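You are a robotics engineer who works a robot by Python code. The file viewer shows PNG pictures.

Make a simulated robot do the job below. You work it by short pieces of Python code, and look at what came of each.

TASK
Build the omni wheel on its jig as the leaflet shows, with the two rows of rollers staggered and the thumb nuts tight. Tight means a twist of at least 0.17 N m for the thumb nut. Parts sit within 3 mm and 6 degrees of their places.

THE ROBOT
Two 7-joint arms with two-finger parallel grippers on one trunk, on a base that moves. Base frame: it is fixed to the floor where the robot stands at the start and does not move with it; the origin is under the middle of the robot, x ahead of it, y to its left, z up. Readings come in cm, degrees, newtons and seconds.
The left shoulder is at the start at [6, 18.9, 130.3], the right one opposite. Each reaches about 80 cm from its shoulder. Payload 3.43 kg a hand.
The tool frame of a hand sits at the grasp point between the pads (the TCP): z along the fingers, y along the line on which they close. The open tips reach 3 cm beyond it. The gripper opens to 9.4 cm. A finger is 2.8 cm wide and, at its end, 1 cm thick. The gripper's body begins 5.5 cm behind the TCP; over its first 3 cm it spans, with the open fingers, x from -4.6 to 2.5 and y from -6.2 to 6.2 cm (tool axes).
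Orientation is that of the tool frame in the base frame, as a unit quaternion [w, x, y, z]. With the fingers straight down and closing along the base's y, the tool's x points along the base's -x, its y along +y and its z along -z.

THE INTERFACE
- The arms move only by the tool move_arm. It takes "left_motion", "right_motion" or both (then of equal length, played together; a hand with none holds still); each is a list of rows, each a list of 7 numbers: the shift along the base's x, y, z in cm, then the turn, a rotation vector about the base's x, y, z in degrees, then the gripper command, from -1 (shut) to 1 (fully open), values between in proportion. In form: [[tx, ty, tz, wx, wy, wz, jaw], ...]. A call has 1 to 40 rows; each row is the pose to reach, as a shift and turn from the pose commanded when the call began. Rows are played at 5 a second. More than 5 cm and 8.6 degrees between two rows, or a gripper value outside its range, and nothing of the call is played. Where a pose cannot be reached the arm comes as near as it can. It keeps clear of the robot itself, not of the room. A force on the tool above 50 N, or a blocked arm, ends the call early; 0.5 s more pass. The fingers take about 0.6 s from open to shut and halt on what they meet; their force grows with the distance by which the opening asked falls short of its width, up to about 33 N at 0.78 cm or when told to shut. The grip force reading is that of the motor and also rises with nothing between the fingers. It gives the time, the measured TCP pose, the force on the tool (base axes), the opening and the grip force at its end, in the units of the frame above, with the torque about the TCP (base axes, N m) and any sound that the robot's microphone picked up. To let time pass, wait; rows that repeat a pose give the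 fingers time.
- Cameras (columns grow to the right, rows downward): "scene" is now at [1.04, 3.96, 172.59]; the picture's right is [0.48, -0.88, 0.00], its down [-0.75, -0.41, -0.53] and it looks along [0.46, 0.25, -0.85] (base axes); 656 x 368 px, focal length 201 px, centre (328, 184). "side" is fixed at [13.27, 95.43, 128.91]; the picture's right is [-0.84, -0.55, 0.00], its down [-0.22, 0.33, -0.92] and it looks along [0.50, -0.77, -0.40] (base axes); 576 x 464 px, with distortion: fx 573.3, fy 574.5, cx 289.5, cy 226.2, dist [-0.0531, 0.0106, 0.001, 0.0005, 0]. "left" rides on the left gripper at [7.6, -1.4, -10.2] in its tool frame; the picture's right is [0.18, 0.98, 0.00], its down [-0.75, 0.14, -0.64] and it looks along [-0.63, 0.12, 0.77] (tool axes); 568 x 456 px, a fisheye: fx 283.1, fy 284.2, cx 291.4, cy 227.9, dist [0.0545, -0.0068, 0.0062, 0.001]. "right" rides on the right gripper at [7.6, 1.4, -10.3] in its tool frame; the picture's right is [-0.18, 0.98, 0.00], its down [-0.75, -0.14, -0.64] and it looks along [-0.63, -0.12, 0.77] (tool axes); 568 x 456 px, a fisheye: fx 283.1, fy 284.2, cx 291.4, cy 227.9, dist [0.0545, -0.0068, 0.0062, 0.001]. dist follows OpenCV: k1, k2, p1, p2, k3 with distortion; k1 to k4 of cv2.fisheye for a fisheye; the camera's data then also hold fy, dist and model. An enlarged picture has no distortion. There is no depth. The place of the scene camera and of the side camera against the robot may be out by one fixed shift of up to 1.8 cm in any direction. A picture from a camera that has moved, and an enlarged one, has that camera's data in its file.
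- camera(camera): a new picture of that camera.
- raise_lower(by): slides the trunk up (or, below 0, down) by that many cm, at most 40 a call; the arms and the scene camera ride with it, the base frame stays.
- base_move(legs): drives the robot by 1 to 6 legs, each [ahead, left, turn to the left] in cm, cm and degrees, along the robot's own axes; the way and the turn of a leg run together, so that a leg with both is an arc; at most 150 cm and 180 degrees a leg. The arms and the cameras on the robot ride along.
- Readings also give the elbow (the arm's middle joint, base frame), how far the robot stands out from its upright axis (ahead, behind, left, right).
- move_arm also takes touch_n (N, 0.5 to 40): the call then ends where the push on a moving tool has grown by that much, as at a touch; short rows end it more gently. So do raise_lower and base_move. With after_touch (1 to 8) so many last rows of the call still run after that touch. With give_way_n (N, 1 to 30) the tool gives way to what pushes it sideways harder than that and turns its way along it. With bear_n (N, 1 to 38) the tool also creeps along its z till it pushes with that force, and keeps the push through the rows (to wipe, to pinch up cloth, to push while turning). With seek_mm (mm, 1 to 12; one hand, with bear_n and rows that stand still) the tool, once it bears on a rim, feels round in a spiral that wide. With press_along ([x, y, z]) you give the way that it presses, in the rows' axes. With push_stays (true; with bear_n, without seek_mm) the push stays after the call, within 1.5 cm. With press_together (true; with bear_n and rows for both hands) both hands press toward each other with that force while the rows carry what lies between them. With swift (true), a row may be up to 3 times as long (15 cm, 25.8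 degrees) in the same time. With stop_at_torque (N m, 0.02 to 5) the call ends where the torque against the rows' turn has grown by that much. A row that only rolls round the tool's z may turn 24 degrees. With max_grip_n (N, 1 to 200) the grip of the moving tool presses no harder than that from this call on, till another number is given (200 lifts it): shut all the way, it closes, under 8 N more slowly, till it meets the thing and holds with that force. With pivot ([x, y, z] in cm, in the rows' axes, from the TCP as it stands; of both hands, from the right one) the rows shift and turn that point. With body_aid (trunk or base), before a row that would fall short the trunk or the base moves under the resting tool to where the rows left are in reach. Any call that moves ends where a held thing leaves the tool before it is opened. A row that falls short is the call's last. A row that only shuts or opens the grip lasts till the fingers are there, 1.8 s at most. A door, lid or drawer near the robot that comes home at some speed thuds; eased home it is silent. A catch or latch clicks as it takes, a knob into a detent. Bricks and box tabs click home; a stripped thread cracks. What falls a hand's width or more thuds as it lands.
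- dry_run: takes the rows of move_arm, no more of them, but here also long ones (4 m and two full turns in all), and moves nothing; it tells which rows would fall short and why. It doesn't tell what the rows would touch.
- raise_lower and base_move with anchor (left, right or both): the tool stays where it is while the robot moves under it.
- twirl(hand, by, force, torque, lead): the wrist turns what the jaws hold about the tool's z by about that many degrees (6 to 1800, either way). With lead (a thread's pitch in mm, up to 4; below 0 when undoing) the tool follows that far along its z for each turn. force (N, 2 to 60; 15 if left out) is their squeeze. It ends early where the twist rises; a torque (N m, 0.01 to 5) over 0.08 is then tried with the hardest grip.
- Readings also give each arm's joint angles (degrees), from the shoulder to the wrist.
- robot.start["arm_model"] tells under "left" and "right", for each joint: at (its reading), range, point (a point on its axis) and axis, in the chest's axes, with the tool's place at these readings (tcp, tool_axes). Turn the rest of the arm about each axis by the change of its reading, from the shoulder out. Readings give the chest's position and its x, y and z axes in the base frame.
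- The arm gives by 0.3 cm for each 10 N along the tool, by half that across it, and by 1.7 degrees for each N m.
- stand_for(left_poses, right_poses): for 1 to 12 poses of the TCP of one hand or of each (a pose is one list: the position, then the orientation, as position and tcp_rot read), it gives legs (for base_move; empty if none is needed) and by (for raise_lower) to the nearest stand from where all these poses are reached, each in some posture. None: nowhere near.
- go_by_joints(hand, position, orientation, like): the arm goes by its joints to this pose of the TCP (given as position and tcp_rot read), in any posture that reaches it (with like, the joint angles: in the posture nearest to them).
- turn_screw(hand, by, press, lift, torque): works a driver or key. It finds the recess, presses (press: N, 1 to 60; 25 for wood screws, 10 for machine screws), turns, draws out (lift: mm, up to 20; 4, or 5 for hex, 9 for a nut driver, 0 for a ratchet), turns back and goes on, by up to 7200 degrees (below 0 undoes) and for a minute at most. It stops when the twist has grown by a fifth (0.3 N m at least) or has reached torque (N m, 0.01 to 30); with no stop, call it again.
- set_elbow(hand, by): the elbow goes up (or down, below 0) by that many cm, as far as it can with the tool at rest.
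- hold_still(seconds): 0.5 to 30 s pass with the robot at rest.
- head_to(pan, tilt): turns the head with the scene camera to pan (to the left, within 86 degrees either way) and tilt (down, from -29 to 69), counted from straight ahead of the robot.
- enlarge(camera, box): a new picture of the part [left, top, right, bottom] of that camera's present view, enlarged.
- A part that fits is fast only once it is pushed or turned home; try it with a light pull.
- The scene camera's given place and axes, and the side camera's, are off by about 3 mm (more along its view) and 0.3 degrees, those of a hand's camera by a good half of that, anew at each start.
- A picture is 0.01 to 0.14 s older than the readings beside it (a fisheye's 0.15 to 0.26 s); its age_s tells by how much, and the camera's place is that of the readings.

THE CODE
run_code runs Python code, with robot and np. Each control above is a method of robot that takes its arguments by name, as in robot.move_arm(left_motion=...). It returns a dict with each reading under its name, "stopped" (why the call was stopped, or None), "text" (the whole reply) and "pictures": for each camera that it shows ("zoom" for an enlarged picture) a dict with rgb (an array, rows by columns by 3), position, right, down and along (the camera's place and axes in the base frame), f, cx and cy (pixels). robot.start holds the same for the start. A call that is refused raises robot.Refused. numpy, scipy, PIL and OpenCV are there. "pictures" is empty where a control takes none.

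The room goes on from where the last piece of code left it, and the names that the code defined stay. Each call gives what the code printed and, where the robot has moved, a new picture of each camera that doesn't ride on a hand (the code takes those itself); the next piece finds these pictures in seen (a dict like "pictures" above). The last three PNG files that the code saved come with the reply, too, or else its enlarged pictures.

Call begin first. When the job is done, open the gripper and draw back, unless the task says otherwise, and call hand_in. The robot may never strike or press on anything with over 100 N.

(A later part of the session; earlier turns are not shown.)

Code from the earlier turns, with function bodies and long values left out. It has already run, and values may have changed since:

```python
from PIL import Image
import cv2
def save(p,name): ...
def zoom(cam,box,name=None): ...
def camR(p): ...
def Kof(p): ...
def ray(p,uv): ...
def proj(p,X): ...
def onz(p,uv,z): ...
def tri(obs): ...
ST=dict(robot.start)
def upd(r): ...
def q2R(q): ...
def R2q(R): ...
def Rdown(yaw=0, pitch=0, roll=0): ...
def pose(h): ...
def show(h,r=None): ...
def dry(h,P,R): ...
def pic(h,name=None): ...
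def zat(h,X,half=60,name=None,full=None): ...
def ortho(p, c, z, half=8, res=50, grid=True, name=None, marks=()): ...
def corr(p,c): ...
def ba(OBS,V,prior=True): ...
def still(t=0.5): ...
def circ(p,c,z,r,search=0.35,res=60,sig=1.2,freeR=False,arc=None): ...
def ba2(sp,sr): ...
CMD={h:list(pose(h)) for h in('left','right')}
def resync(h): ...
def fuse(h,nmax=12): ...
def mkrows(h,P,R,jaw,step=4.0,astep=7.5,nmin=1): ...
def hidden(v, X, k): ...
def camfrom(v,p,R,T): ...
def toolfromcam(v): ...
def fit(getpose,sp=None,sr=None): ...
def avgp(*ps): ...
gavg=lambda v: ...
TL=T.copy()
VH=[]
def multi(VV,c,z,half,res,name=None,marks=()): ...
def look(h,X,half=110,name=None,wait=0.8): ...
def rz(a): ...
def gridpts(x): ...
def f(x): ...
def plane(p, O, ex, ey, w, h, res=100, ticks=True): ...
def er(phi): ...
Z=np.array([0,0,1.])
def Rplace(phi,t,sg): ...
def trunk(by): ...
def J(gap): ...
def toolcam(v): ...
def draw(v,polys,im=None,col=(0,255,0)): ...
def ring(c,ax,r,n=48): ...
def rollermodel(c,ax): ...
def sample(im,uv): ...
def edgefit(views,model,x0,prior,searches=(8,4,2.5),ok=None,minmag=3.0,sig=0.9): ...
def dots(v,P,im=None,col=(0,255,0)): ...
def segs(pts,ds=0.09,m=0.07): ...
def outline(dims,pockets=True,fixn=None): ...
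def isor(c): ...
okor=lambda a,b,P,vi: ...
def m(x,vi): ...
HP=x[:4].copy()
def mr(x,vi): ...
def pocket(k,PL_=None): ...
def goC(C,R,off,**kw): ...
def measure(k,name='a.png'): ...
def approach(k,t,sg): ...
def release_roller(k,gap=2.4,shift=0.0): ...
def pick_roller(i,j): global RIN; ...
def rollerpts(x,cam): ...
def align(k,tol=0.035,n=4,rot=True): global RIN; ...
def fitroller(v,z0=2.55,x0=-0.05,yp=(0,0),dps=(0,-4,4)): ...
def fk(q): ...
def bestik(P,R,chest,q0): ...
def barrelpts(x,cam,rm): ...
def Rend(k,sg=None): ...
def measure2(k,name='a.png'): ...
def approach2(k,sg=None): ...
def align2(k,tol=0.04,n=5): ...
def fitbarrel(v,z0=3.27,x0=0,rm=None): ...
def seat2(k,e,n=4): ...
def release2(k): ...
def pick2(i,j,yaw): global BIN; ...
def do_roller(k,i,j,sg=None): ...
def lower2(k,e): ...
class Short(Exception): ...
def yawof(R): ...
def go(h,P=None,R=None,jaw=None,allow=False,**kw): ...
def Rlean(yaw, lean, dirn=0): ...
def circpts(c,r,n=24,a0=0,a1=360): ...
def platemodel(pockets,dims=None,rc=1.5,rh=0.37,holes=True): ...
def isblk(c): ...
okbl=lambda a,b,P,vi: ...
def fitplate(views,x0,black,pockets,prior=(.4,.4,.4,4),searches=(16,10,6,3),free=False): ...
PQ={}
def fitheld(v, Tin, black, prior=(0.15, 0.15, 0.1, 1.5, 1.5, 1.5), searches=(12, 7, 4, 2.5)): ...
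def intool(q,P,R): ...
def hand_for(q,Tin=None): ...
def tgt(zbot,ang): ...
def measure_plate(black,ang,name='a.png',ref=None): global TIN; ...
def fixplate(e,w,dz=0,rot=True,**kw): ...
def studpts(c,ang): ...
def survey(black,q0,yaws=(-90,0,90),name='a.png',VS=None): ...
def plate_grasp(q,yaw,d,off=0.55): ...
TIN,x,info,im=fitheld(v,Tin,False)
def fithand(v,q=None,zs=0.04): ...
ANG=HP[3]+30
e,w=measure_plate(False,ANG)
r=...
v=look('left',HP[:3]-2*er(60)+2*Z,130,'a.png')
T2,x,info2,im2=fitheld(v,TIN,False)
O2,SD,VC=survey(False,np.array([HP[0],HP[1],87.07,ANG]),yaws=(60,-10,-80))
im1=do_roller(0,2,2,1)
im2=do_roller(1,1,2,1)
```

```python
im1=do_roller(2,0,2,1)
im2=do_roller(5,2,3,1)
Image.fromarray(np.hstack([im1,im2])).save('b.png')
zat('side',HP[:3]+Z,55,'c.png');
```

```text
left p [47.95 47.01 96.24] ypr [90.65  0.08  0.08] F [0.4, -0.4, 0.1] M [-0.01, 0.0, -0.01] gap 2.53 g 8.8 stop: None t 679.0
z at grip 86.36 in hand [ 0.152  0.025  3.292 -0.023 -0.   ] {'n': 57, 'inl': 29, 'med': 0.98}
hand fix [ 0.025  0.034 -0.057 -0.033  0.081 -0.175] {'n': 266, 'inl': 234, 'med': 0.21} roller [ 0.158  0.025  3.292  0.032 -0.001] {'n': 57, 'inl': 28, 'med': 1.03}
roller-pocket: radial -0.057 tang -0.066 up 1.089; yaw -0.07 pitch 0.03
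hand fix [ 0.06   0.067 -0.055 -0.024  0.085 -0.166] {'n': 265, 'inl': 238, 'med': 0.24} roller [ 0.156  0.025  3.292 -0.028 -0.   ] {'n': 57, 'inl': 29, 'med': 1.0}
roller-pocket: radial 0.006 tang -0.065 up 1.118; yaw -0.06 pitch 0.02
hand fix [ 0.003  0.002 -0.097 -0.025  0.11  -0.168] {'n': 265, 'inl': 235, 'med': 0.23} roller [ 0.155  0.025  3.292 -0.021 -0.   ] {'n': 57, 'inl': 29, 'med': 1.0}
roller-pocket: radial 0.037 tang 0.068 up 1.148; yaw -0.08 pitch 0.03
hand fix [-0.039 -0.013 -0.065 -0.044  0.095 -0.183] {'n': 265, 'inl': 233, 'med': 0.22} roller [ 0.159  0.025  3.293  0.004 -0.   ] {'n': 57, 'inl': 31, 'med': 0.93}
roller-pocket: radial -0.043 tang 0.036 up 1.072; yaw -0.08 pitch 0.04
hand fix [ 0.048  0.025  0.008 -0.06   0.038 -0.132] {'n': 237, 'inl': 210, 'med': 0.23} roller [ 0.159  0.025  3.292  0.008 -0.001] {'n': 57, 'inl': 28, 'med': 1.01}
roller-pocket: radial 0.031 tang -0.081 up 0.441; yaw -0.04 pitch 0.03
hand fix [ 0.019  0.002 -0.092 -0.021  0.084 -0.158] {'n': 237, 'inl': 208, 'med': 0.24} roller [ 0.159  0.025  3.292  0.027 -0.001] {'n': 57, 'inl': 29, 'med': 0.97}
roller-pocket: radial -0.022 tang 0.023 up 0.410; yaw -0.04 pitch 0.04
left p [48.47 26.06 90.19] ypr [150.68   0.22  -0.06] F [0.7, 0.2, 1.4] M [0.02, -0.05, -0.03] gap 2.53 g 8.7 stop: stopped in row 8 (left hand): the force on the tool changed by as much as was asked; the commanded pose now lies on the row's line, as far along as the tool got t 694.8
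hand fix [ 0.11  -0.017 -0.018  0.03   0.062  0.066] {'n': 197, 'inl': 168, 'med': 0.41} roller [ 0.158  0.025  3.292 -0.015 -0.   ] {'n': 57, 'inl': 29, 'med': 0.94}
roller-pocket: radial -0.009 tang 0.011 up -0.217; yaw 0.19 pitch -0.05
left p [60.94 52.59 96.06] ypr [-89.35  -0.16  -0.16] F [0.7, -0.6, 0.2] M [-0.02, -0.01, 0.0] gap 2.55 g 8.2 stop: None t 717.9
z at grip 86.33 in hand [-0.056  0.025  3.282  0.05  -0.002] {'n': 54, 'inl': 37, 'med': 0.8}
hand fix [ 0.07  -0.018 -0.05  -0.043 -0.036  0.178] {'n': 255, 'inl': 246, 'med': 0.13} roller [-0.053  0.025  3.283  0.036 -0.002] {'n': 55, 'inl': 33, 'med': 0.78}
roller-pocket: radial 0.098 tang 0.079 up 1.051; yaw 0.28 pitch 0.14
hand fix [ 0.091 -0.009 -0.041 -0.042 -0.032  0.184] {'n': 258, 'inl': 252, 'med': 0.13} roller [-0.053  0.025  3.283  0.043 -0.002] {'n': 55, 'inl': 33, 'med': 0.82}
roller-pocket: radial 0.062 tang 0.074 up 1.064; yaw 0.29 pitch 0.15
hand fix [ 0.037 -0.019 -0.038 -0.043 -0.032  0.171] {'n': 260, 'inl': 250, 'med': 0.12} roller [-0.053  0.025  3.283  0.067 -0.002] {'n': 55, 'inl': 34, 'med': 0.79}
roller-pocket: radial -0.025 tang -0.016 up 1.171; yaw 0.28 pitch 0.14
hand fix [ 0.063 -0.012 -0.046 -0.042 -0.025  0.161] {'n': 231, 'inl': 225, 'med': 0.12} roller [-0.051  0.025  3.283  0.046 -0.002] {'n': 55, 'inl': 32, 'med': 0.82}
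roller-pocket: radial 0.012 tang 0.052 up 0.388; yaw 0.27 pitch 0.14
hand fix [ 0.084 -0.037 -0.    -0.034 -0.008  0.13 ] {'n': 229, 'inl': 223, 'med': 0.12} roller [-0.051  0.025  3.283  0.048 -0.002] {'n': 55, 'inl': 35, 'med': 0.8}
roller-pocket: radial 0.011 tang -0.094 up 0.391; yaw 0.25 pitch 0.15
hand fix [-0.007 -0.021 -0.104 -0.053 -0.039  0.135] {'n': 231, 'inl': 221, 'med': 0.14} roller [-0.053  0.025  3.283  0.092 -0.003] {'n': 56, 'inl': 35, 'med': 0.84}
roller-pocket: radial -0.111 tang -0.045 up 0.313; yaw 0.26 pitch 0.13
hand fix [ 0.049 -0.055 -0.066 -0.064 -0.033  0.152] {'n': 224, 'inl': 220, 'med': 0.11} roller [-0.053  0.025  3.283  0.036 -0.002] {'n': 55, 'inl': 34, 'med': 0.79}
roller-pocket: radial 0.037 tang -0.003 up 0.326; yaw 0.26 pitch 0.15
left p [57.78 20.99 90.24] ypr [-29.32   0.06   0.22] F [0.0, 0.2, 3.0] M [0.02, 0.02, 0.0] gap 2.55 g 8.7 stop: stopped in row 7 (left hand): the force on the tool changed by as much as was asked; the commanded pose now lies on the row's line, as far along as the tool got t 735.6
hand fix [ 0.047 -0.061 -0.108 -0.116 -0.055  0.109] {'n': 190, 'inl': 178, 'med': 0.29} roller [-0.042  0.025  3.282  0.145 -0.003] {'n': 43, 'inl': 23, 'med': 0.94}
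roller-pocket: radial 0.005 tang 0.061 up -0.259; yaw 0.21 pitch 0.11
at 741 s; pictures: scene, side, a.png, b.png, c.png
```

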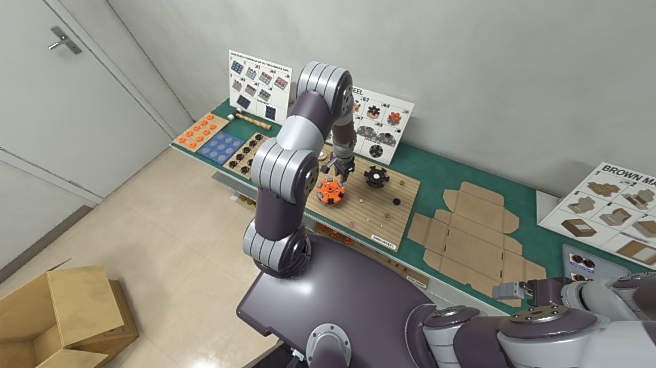

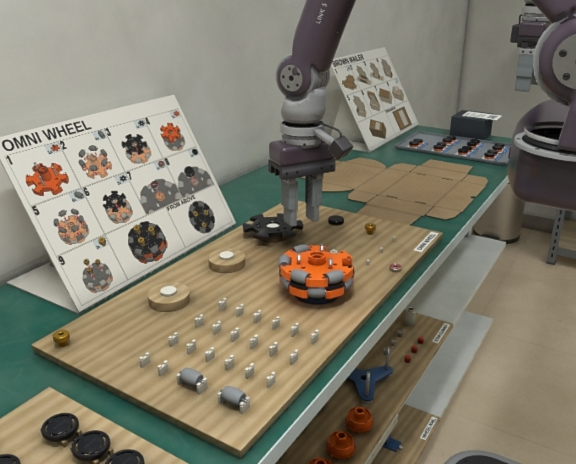

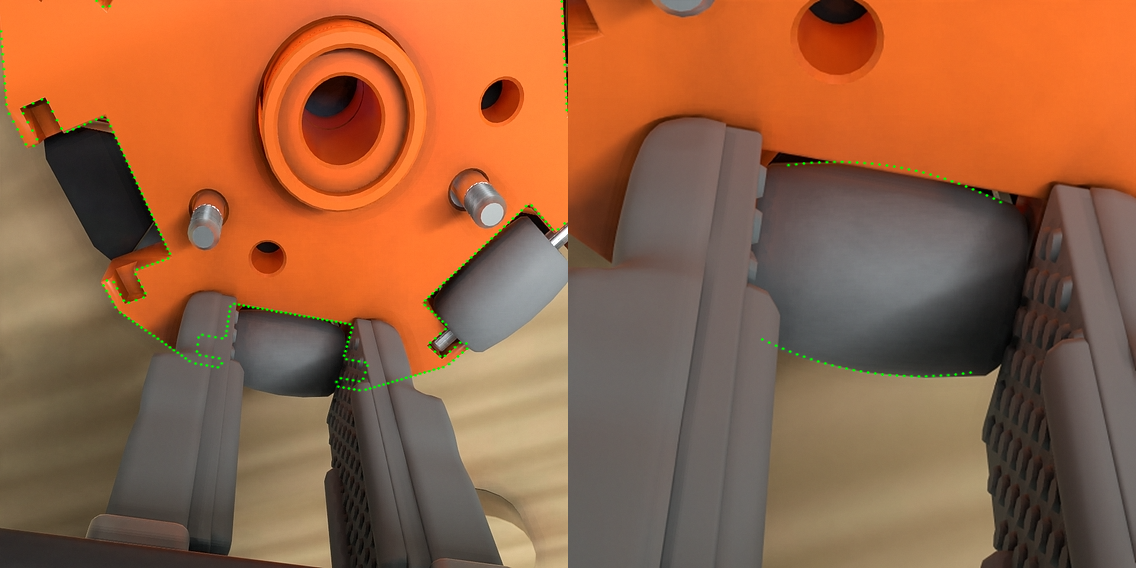

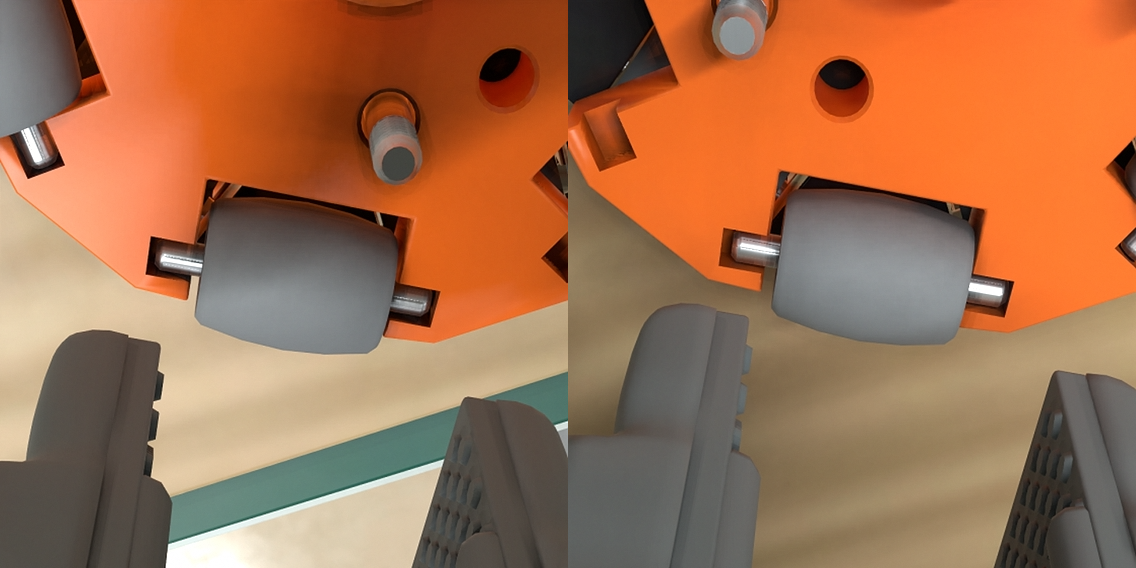

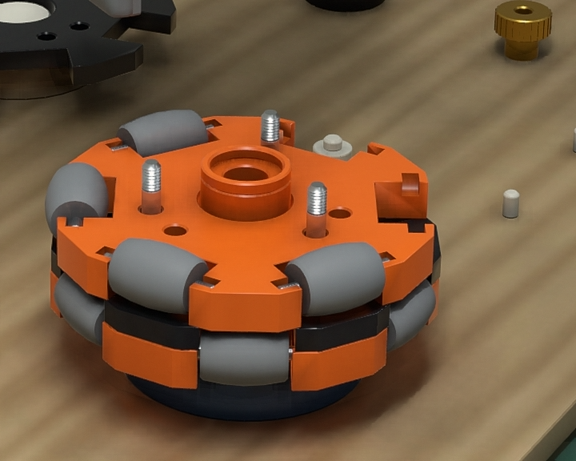

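```python
im1=do_roller(4,1,3,1)
im2=do_roller(3,0,3,1)
Image.fromarray(np.hstack([im1,im2])).save('b.png')
go('left',CMD['left'][0]+[0,0,3],None,quiet=True)
O2,SD,VC=survey(False,O2,yaws=(-90,-10,70))
zat('side',HP[:3]+Z,55,'c.png');
```

```text
left p [54.57 52.61 96.11] ypr [-89.19  -0.08  -0.08] F [0.0, -1.3, -0.4] M [-0.02, -0.01, -0.02] gap 2.54 g 9.1 stop: None t 753.7
z at grip 86.44 in hand [-0.126  0.025  3.315  0.042 -0.002] {'n': 55, 'inl': 32, 'med': 0.87}
hand fix [ 0.038 -0.015 -0.052 -0.07  -0.018  0.019] {'n': 260, 'inl': 248, 'med': 0.14} roller [-0.117  0.025  3.316  0.055 -0.002] {'n': 55, 'inl': 35, 'med': 0.8}
roller-pocket: radial -0.007 tang -0.025 up 1.088; yaw -0.09 pitch 0.05
hand fix [ 0.077  0.002  0.008 -0.026 -0.023  0.01 ] {'n': 226, 'inl': 214, 'med': 0.14} roller [-0.116  0.025  3.316  0.018 -0.001] {'n': 54, 'inl': 36, 'med': 0.77}
roller-pocket: radial 0.003 tang 0.071 up 0.429; yaw -0.10 pitch 0.08
hand fix [ 0.017 -0.019 -0.007 -0.029 -0.01   0.014] {'n': 231, 'inl': 221, 'med': 0.12} roller [-0.115  0.025  3.316  0.055 -0.002] {'n': 56, 'inl': 33, 'med': 0.78}
roller-pocket: radial -0.004 tang 0.024 up 0.353; yaw -0.11 pitch 0.09
left p [53.23 18.41 90.33] ypr [-89.51  -0.24   0.08] F [0.0, 0.4, 0.5] M [0.02, 0.01, 0.01] gap 2.54 g 9.1 stop: stopped in row 7 (left hand): the force on the tool changed by as much as was asked; the commanded pose now lies on the row's line, as far along as the tool got t 766.1
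hand fix [ 0.047 -0.014 -0.074 -0.064 -0.03  -0.122] {'n': 208, 'inl': 193, 'med': 0.17} roller [-0.108  0.025  3.315  0.001 -0.001] {'n': 45, 'inl': 26, 'med': 0.83}
roller-pocket: radial -0.024 tang -0.049 up -0.193; yaw -0.23 pitch 0.11
left p [47.87 52.6  95.93] ypr [-89.03  -0.25   0.24] F [-0.1, -0.5, 0.2] M [0.01, 0.03, 0.01] gap 2.56 g 8.9 stop: None t 783.8
z at grip 86.39 in hand [-0.077  0.025  3.3   -0.015  0.   ] {'n': 30, 'inl': 19, 'med': 0.7}
hand fix [ 0.036  0.058 -0.032 -0.05   0.009 -0.106] {'n': 248, 'inl': 232, 'med': 0.14} roller [-0.219  0.025  3.299  0.038 -0.001] {'n': 52, 'inl': 32, 'med': 0.65}
roller-pocket: radial 0.002 tang -0.075 up 0.999; yaw -0.15 pitch 0.17
hand fix [ 0.11   0.076 -0.073 -0.055  0.016 -0.083] {'n': 244, 'inl': 227, 'med': 0.15} roller [-0.218  0.025  3.299  0.011 -0.001] {'n': 52, 'inl': 32, 'med': 0.68}
roller-pocket: radial -0.057 tang -0.008 up 0.933; yaw -0.14 pitch 0.16
hand fix [ 0.008  0.054 -0.041 -0.046  0.017 -0.097] {'n': 231, 'inl': 213, 'med': 0.13} roller [-0.22   0.025  3.299  0.026 -0.001] {'n': 52, 'inl': 31, 'med': 0.63}
roller-pocket: radial 0.068 tang -0.034 up 0.505; yaw -0.15 pitch 0.18
hand fix [-0.032  0.048 -0.04  -0.046  0.033 -0.071] {'n': 238, 'inl': 215, 'med': 0.19} roller [-0.222  0.025  3.299  0.013 -0.001] {'n': 51, 'inl': 31, 'med': 0.59}
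roller-pocket: radial -0.087 tang 0.031 up 0.438; yaw -0.14 pitch 0.16
hand fix [ 0.032  0.076 -0.005 -0.038  0.009 -0.071] {'n': 227, 'inl': 209, 'med': 0.17} roller [-0.221  0.025  3.299  0.036 -0.001] {'n': 52, 'inl': 32, 'med': 0.63}
roller-pocket: radial -0.044 tang -0.010 up 0.466; yaw -0.14 pitch 0.16
hand fix [ 0.009  0.021  0.033 -0.006 -0.019 -0.017] {'n': 201, 'inl': 179, 'med': 0.16} roller [-0.207  0.025  3.298  0.026 -0.001] {'n': 54, 'inl': 35, 'med': 0.51}
roller-pocket: radial 0.057 tang 0.059 up -0.249; yaw -0.09 pitch 0.17
plate [53.251 23.426 87.104 30.515] studs [53.256 23.474  0.534] {'n': 2215, 'inl': 1898, 'med': 0.23}
at 815 s; pictures: scene, side, b.png, a.png, c.png
```

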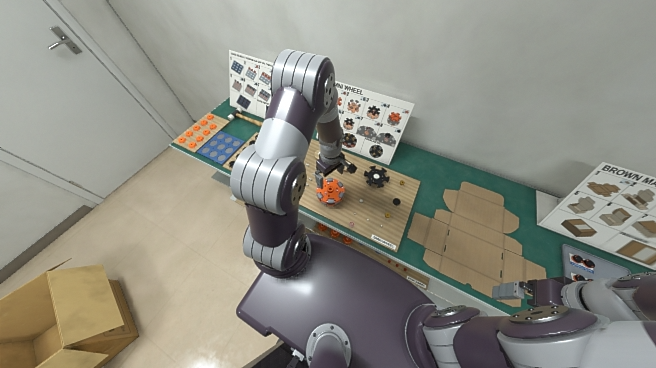

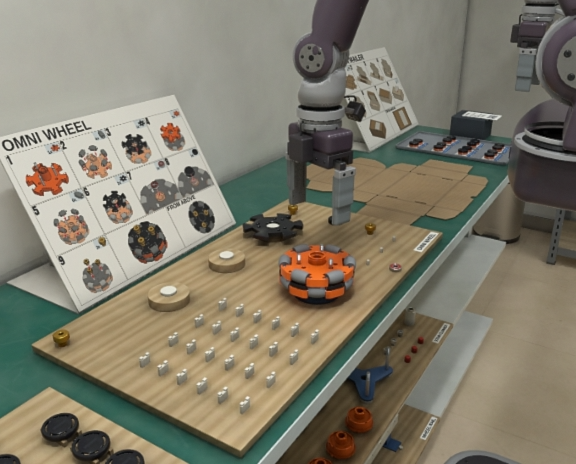

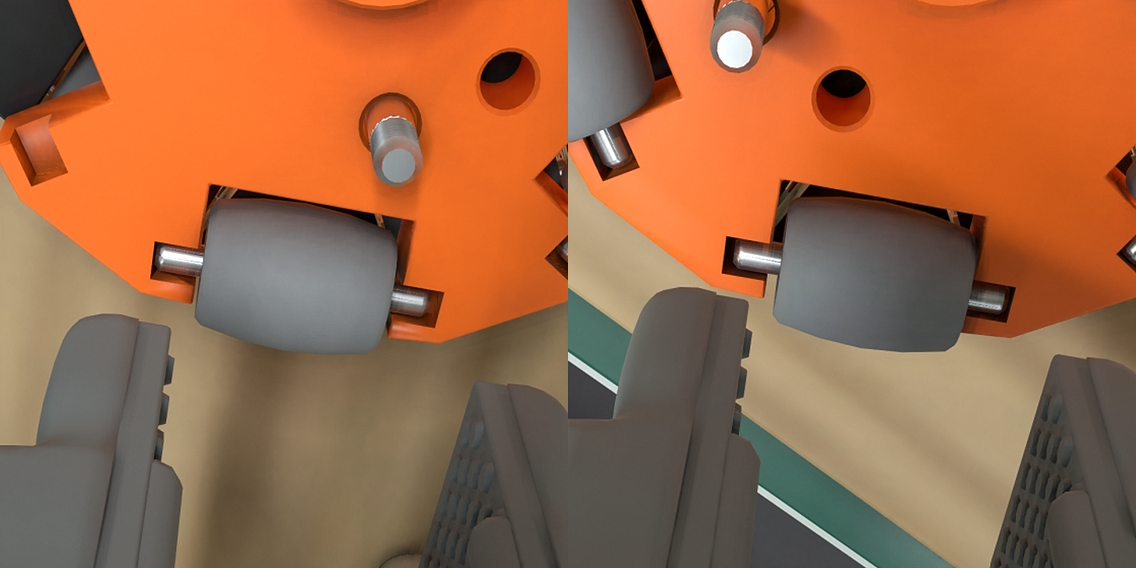

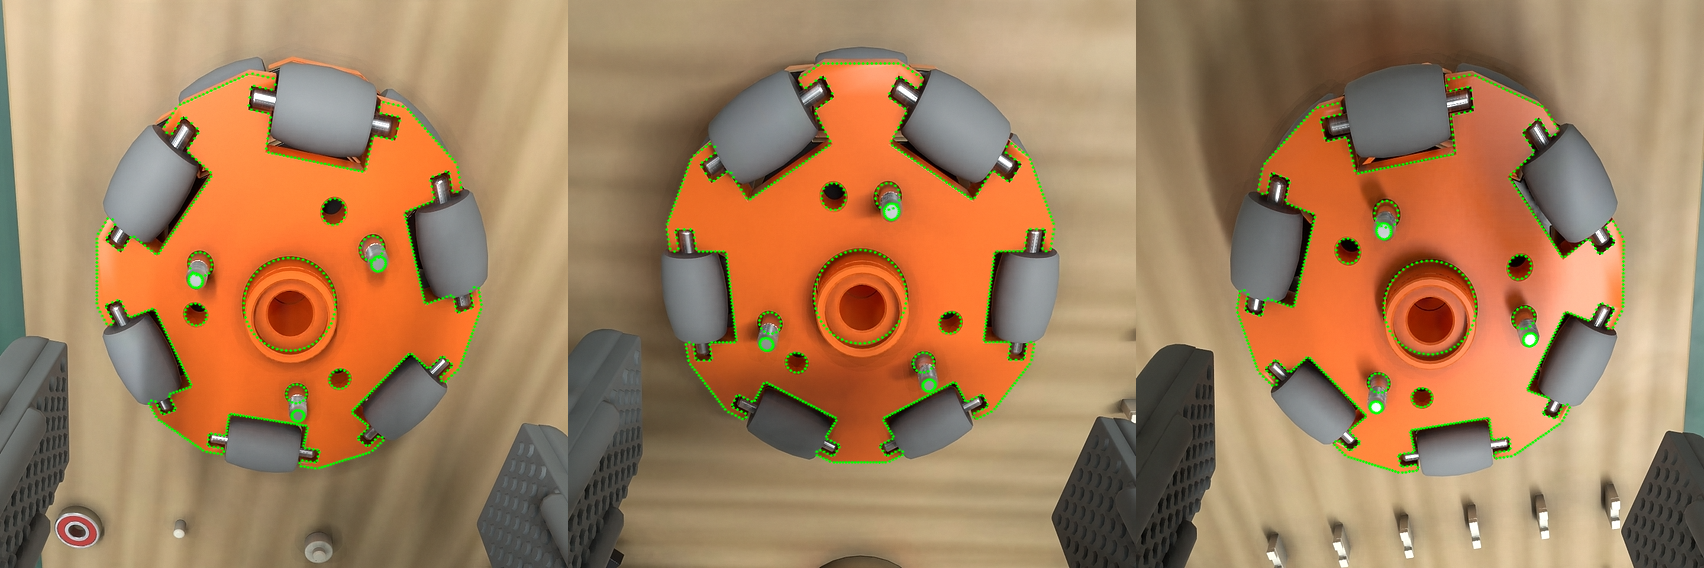

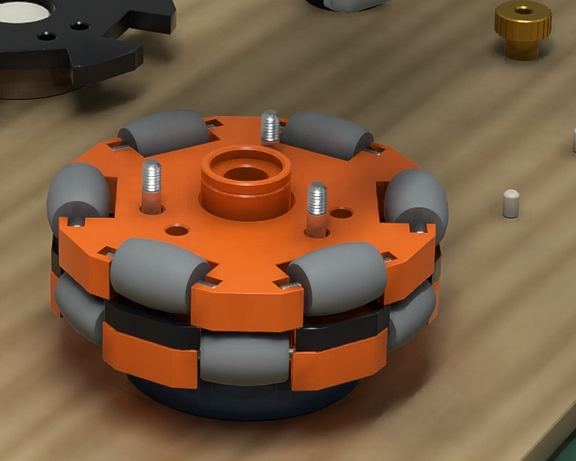

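```python
PL=O2.copy(); HP[:2]=SD[:2]; HP[3]=0.57
go('left',[56,20,101],Rdown(40),quiet=True)
trunk(-6)
q=PQ['b2']; Pg,Rg=plate_grasp(q,q[3]+30,0.6,0.5)
go('left',[66,10,98],Rdown(40,10),quiet=True)
go('left',Pg+[0,0,8],Rg,jaw=J(9.1),hold=1,quiet=True); still(.5); resync('left')
for hgt in(5,3,1.2):
    go('left',Pg+[0,0,hgt],Rg,hold=1,quiet=True); still(.5); fuse('left')
v=look('left',q[:3]-2*er(q[3]+30),150)
Tin,x,info,im=fitheld(v,intool(q,v['P'],v['R']),True); print(x,info,v['P']-Pg,ST['left_joint angles'])
d=v['P']+v['R'].apply(Tin[0])-q[:3]; print(d); assert np.linalg.norm(d)<0.2 and info['inl']>400
r=go('left',Pg+d*[.7,.7,.3],Rg,step=.3,hold=1,touch_n=3); assert not r['stopped']
go('left',None,None,jaw=-1,hold=3,max_grip_n=30); still(.5)
v=look('left',q[:3]-2*er(q[3]+30),150,wait=0)
Tin,x,info,im=fitheld(v,intool(q,v['P'],v['R']),True); print(x,info)
go('left',CMD['left'][0]+[0,0,2],None,step=.3,hold=1,touch_n=6)
v=look('left',q[:3]-2*er(q[3]+30)+2*Z,150)
TIN,x,info,im=fitheld(v,Tin,True); print(x,info)
assert 7.8<ST['left_finger_gap']<8.2 and info['inl']>400
TH=0.78; ANG=30.55
go('left',CMD['left'][0]+[0,0,8],None,step=2,quiet=True)
P,R=hand_for(tgt(93,ANG))
go('left',CMD['left'][0]-[3,-2,0],R,astep=4,quiet=True)
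go('left',P,R,step=2.5,hold=1); still(.5); resync('left'); print(ST['left_joint angles'])
for zb in (91.5,90.3,89.3):
    go('left',*hand_for(tgt(zb,ANG)),step=.6,hold=1,quiet=True,touch_n=4); still(.5); fuse('left')
for it in range(4):
    e,w=measure_plate(True,ANG)
    if np.hypot(*e[:2])<0.04 and np.linalg.norm(w)<0.5: break
    fixplate(e,w,rot=np.linalg.norm(w)>0.4)
print(ST['left_joint angles']); zat('side',HP[:3]+3*Z,55,'b.png');
```

```text
chest [14.3, 0.05, 115.09] None
[ 0.046 -0.04   0.029 -0.218  0.22  -0.062] {'n': 635, 'inl': 548, 'med': 0.31} [ 0.085 -0.023  1.272] [-19.8, 49.5, 26.6, 66.4, -43.2, 32.5, 96.6]
[ 0.053 -0.031  0.029]
left p [71.57  8.33 86.65] ypr [ 40.47 -24.72  -0.01] F [1.1, -0.2, -0.9] M [0.0, -0.03, 0.02] gap 9.09 g 0.0 stop: None t 828.4
left p [71.56  8.3  86.67] ypr [ 40.36 -24.84  -0.03] F [0.1, -1.1, -0.6] M [-0.02, 0.0, 0.04] gap 8.04 g 32.8 stop: None t 829.5
[-0.039  0.001  0.064  0.008 -0.014  0.076] {'n': 603, 'inl': 466, 'med': 0.39}
left p [71.57  8.44 88.52] ypr [ 40.27 -25.01   0.06] F [1.4, 0.6, -0.3] M [-0.01, 0.02, 0.0] gap 8.04 g 32.6 stop: None t 831.8
[-0.006  0.    -0.004 -0.044 -0.039  0.016] {'n': 597, 'inl': 472, 'med': 0.39}
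left p [53.03 23.31 96.46] ypr [ 60.35 -25.05   0.13] F [0.9, -0.3, -0.2] M [0.02, 0.02, 0.05] gap 8.04 g 33.0 stop: None t 837.6
[-6.3, 0.8, 49.4, 106.3, -61.7, 26.1, 123.5]
hand fix [0.035 0.012 0.016] {'n': 213, 'inl': 178, 'med': 0.27} slip [-0.001 -0.009  0.012 -0.051 -0.047  0.035] {'n': 601, 'inl': 479, 'med': 0.35}
plate err xy [-0.003  0.004] bottom z 89.32 turn needed [-0.103  0.088  0.303]
[-6.6, 3.3, 56.5, 101.0, -70.1, 24.3, 132.6]
at 844 s; pictures: scene, side, a.png, b.png
```

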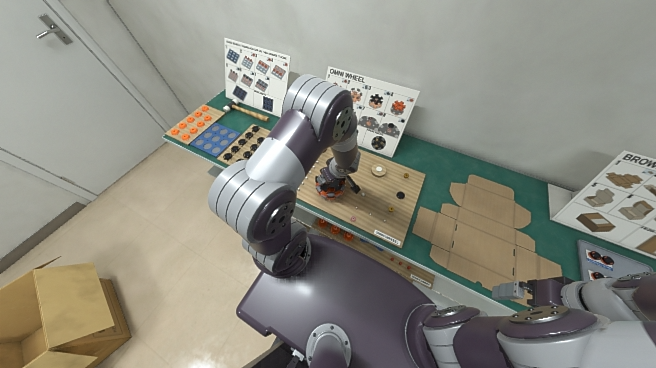

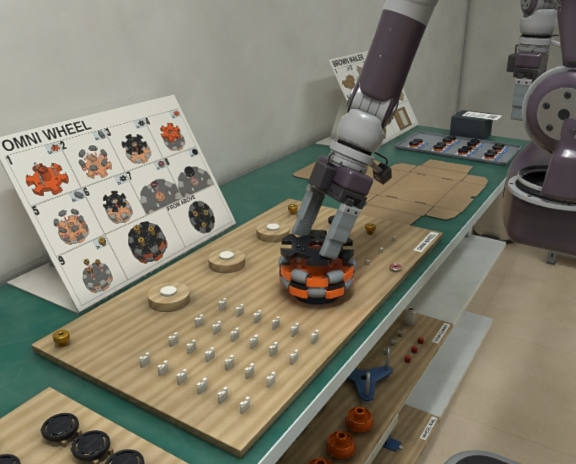

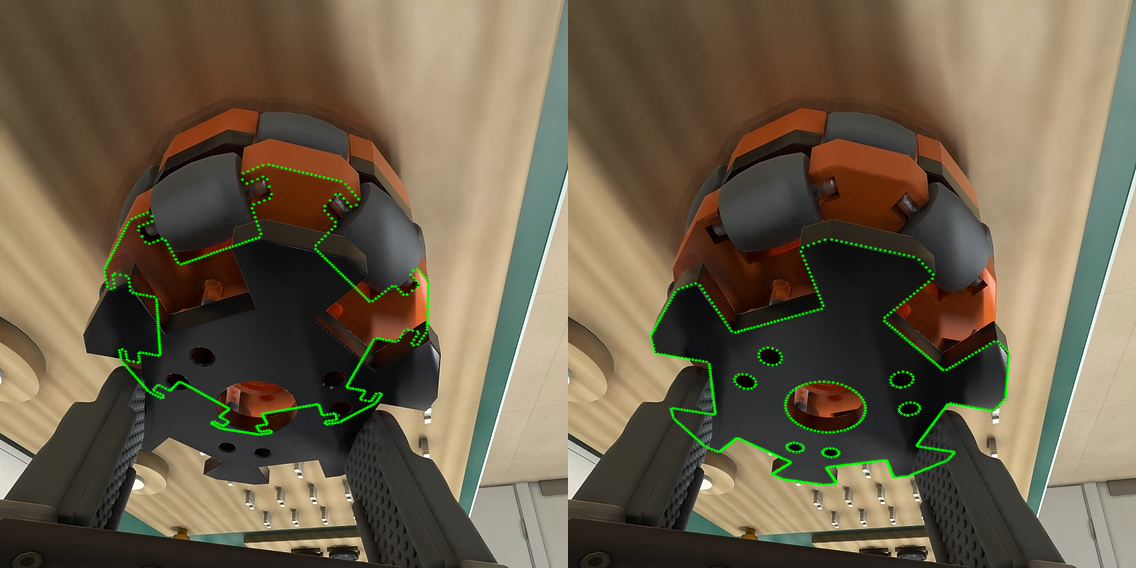

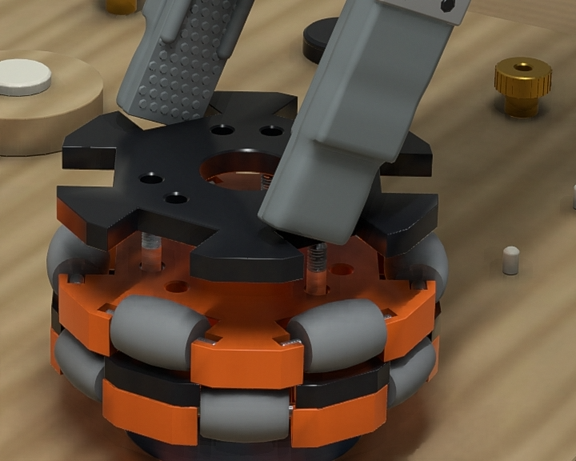

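```python
r=fixplate(e*0,w)
r=go('left',CMD['left'][0]-[0,0,e[2]-87.68],None,step=.1,hold=1,touch_n=4)
e,w=measure_plate(True,ANG); show('left')
zat('side',HP[:3]+2.5*Z,55,'b.png');
```

```text
left p [53.15 22.95 91.07] ypr [ 60.22 -25.12   0.26] F [-0.8, 0.2, 0.2] M [0.04, 0.02, 0.02] gap 8.04 g 32.9 stop: None t 848.6
hand fix [-0.024 -0.014  0.024] {'n': 108, 'inl': 78, 'med': 0.59} slip [ 0.     0.001 -0.003  0.018  0.008  0.013] {'n': 543, 'inl': 451, 'med': 0.28}
plate err xy [ 0.011 -0.057] bottom z 87.63 turn needed [-0.133  0.012 -0.155]
left p [53.15 22.95 91.07] ypr [ 60.22 -25.12   0.26] F [-1.4, 0.6, -0.3] M [0.04, 0.03, 0.03] gap 8.04 g 33.2 stop: None t 849.4
at 849 s; pictures: scene, side, a.png, b.png
```

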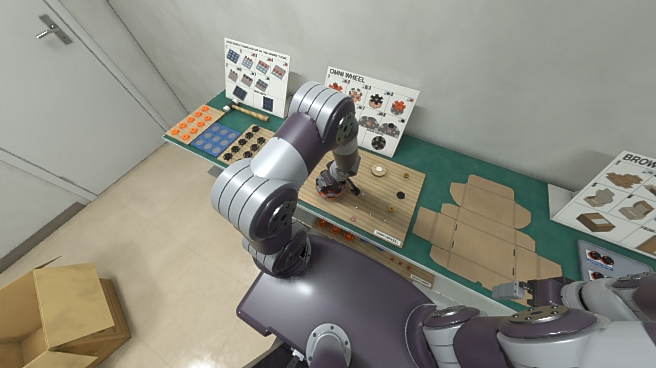

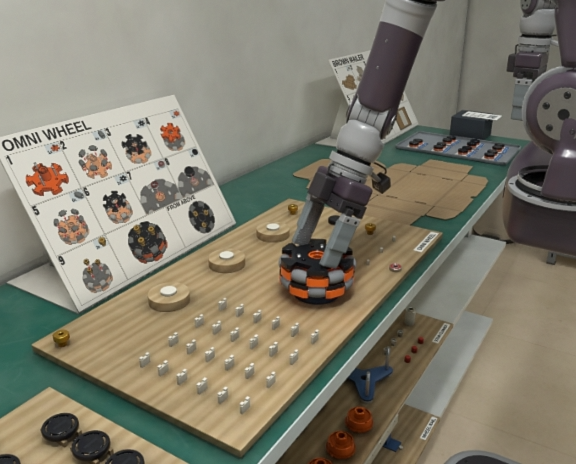

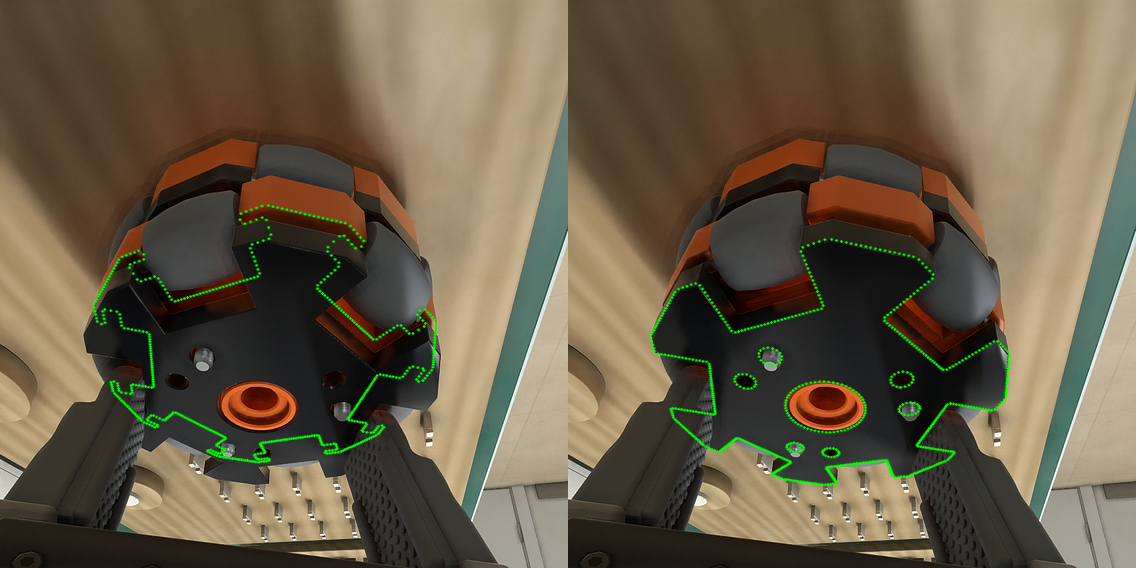

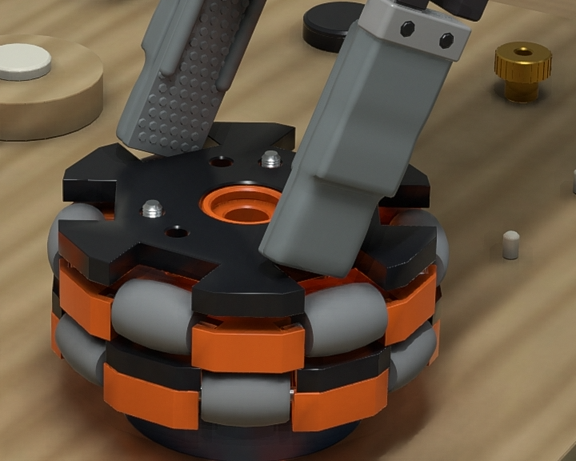

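```python
go('left',None,None,jaw=J(8.7),hold=3); still(.5)
go('left',CMD['left'][0]+[0,0,2],None,step=.5,quiet=True)
go('left',CMD['left'][0]+[0,0,7],None,step=2,hold=1,quiet=True)
trunk(7)
B2,SD,VC=survey(True,np.array([HP[0],HP[1],87.88,ANG]),yaws=(60,-10,-80))
zat('side',HP[:3]+2.0*Z,50,'b.png'); print(ST['left_joint angles'])
ims=[zat('side',X,16)['rgb'] for X in [[45.5+.7,9.1+.8,81.8+1],[56.7,-2.4,83],[65.3,-3.8,82.3],[76.5,-3,83],[77,56.5,83],[53.9,24.3,88.8]]]
Image.fromarray(np.vstack([np.hstack(ims[:3]),np.hstack(ims[3:])])).save('c.png')
```

```text
left p [53.08 22.96 91.25] ypr [ 60.29 -24.63   0.12] F [0.5, -0.2, -0.8] M [0.0, -0.02, 0.0] gap 8.71 g 0.1 stop: None t 850.6
chest [14.38, -0.04, 121.78] None
plate [53.278 23.411 87.906 30.731] studs [53.273 23.441  0.667] {'n': 1887, 'inl': 1681, 'med': 0.24}
[8.3, 26.2, 22.6, 112.1, 0.1, 19.3, -88.2]
at 864 s; pictures: scene, side, a.png, b.png, c.png
```

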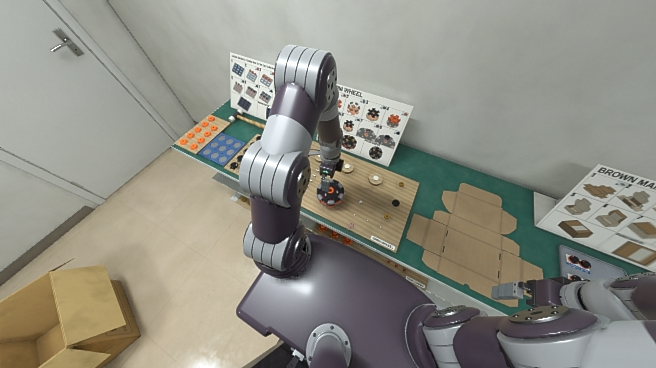

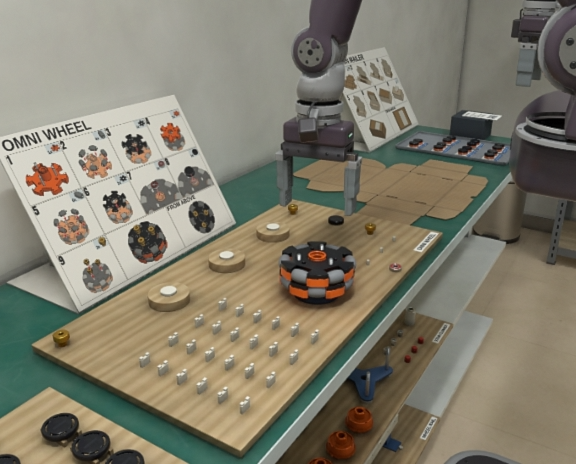

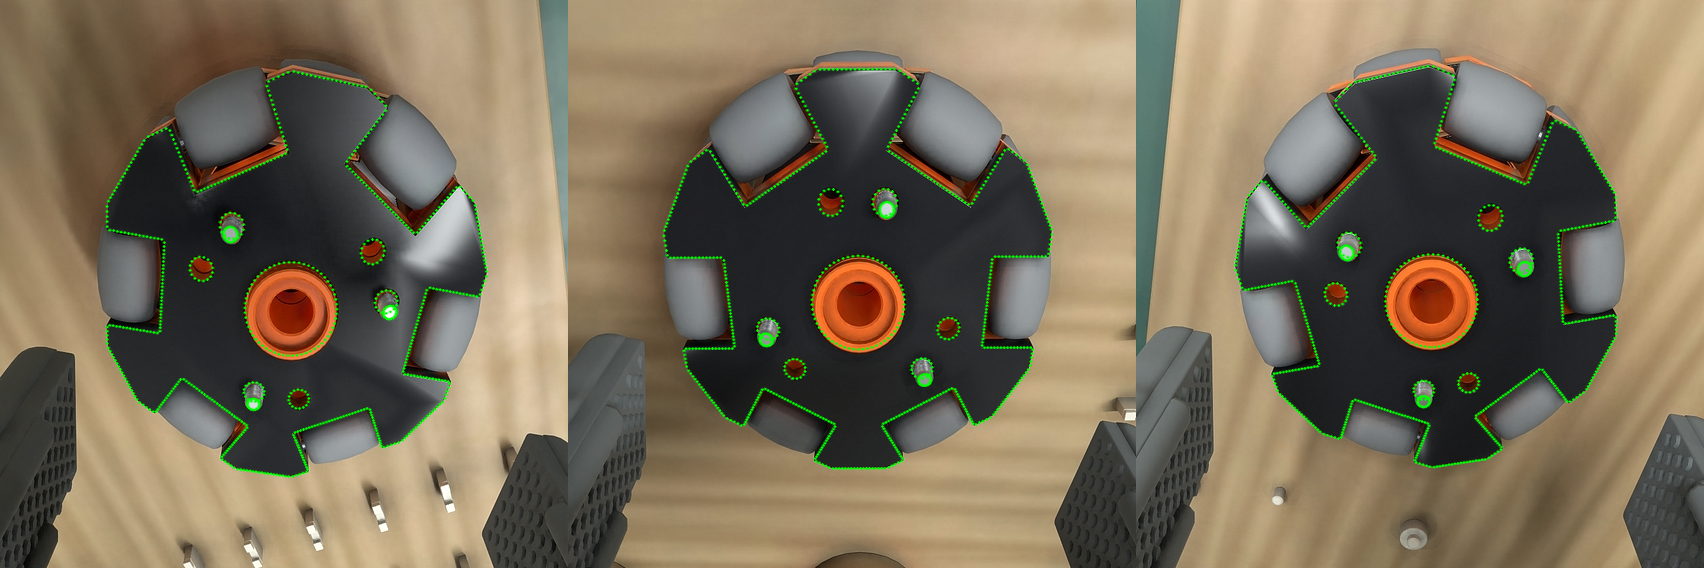

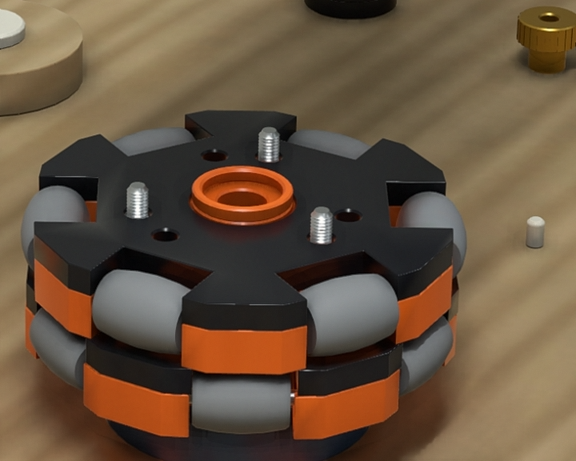

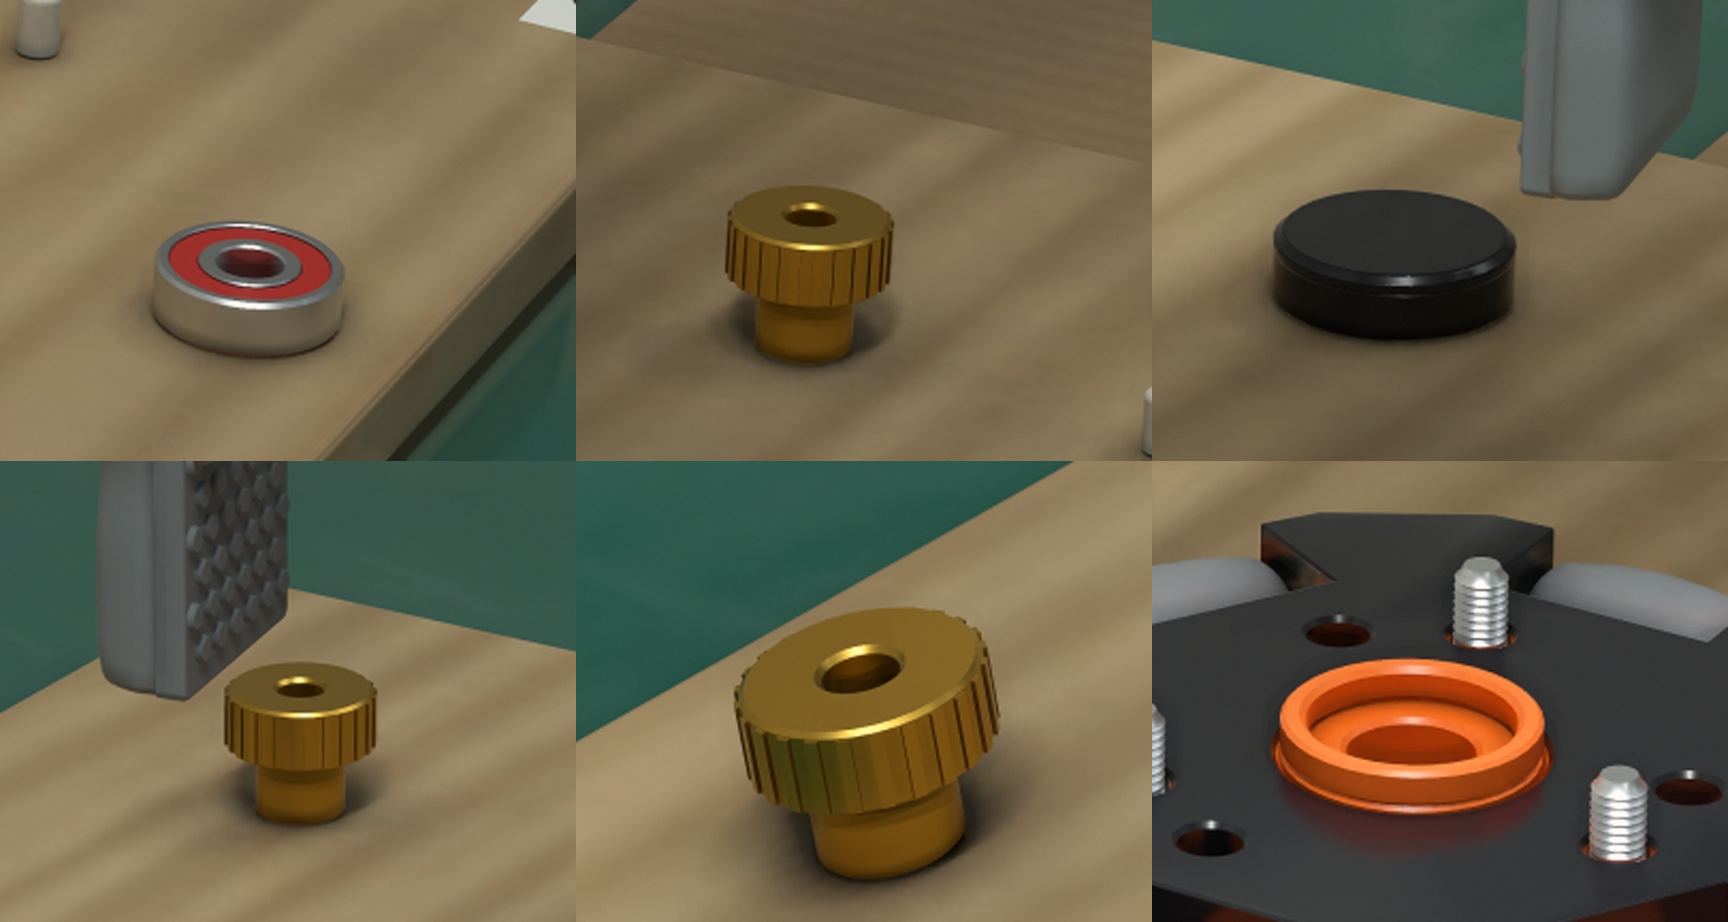

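```python
def fitrings(views,c0,rings,pc=(.1,.1),pz=.1,pr=.05,searches=(8,4,2.5),shift=True,minmag=1.5):
    # rings: list of (r,z,kind) ; kind 'all','near','far'
    nr=len(rings); nv=len(views)
    def mm(x,vi):
        v=views[vi]; cam=v
        if shift: cam=camfrom(v,v['P']+x[2+2*nr:].reshape(-1,3)[vi],v['R'],TL)
        a=np.degrees(np.arctan2(*(np.array(v['position'])[:2]-np.array(c0[:2]))[::-1])); Ps=[];Ts=[]
        for i,(r,z,kind) in enumerate(rings):
            rng_={'all':(0,360),'near':(a-70,a+70),'far':(a+110,a+250)}[kind]
            p,t=circpts([x[0],x[1],x[3+2*i]],x[2+2*i],48 if kind=='all' else 20,*rng_); Ps.append(p);Ts.append(t)
        return cam,np.vstack(Ps),np.vstack(Ts)
    x0=list(c0[:2])+[u for r in rings for u in r[:2]]+([0]*3*nv if shift else []); pri=list(pc)+[pr,pz]*nr+([.05]*3*nv if shift else [])
    x,info=edgefit(views,mm,x0,pri,searches=searches,minmag=minmag)
    return x[:2],x[2:2+2*nr].reshape(-1,2),info,[dots(*mm(x,i)[:2]) for i in range(nv)]
c,rr,info,ims=fitrings(VH[:16],[53.232,23.474],[(1.31,88.3,'all'),(1.14,88.3,'all'),(1.11,87.9,'far'),(0.7,87.9,'far')],shift=False,searches=(5,3,2)); print(c,rr,info)
u,v_=proj(VH[5],[53.23,23.47,88.2]).astype(int); Image.fromarray(cv2.resize(ims[5][v_-70:v_+70,u-70:u+70],None,fx=4,fy=4)).save('a.png')
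go('left',[46,9,93],Rdown(0),jaw=1,hold=1,quiet=True); still(.5); resync('left')
VB=[]
for yaw in(0,-80,70):
    go('left',[45.6,9.1,91],Rdown(yaw),hold=1,quiet=True); VB.append(look('left',[45.6,9.1,82],40))
Image.fromarray(np.hstack([v['rgb'] for v in VB])).save('b.png')
a=zoom('side',[130,165,215,235])['rgb'];b=zoom('side',[70,215,180,305])['rgb']
Image.fromarray(np.hstack([a[:460],b[:460]])).save('c.png')
```

```text
[53.233 23.482] [[ 1.389 88.33 ]
 [ 1.154 88.236]
 [ 1.224 87.867]
 [ 0.704 87.906]] {'n': 2072, 'inl': 1698, 'med': 0.34}
at 877 s; pictures: scene, side, a.png, b.png, c.png
```

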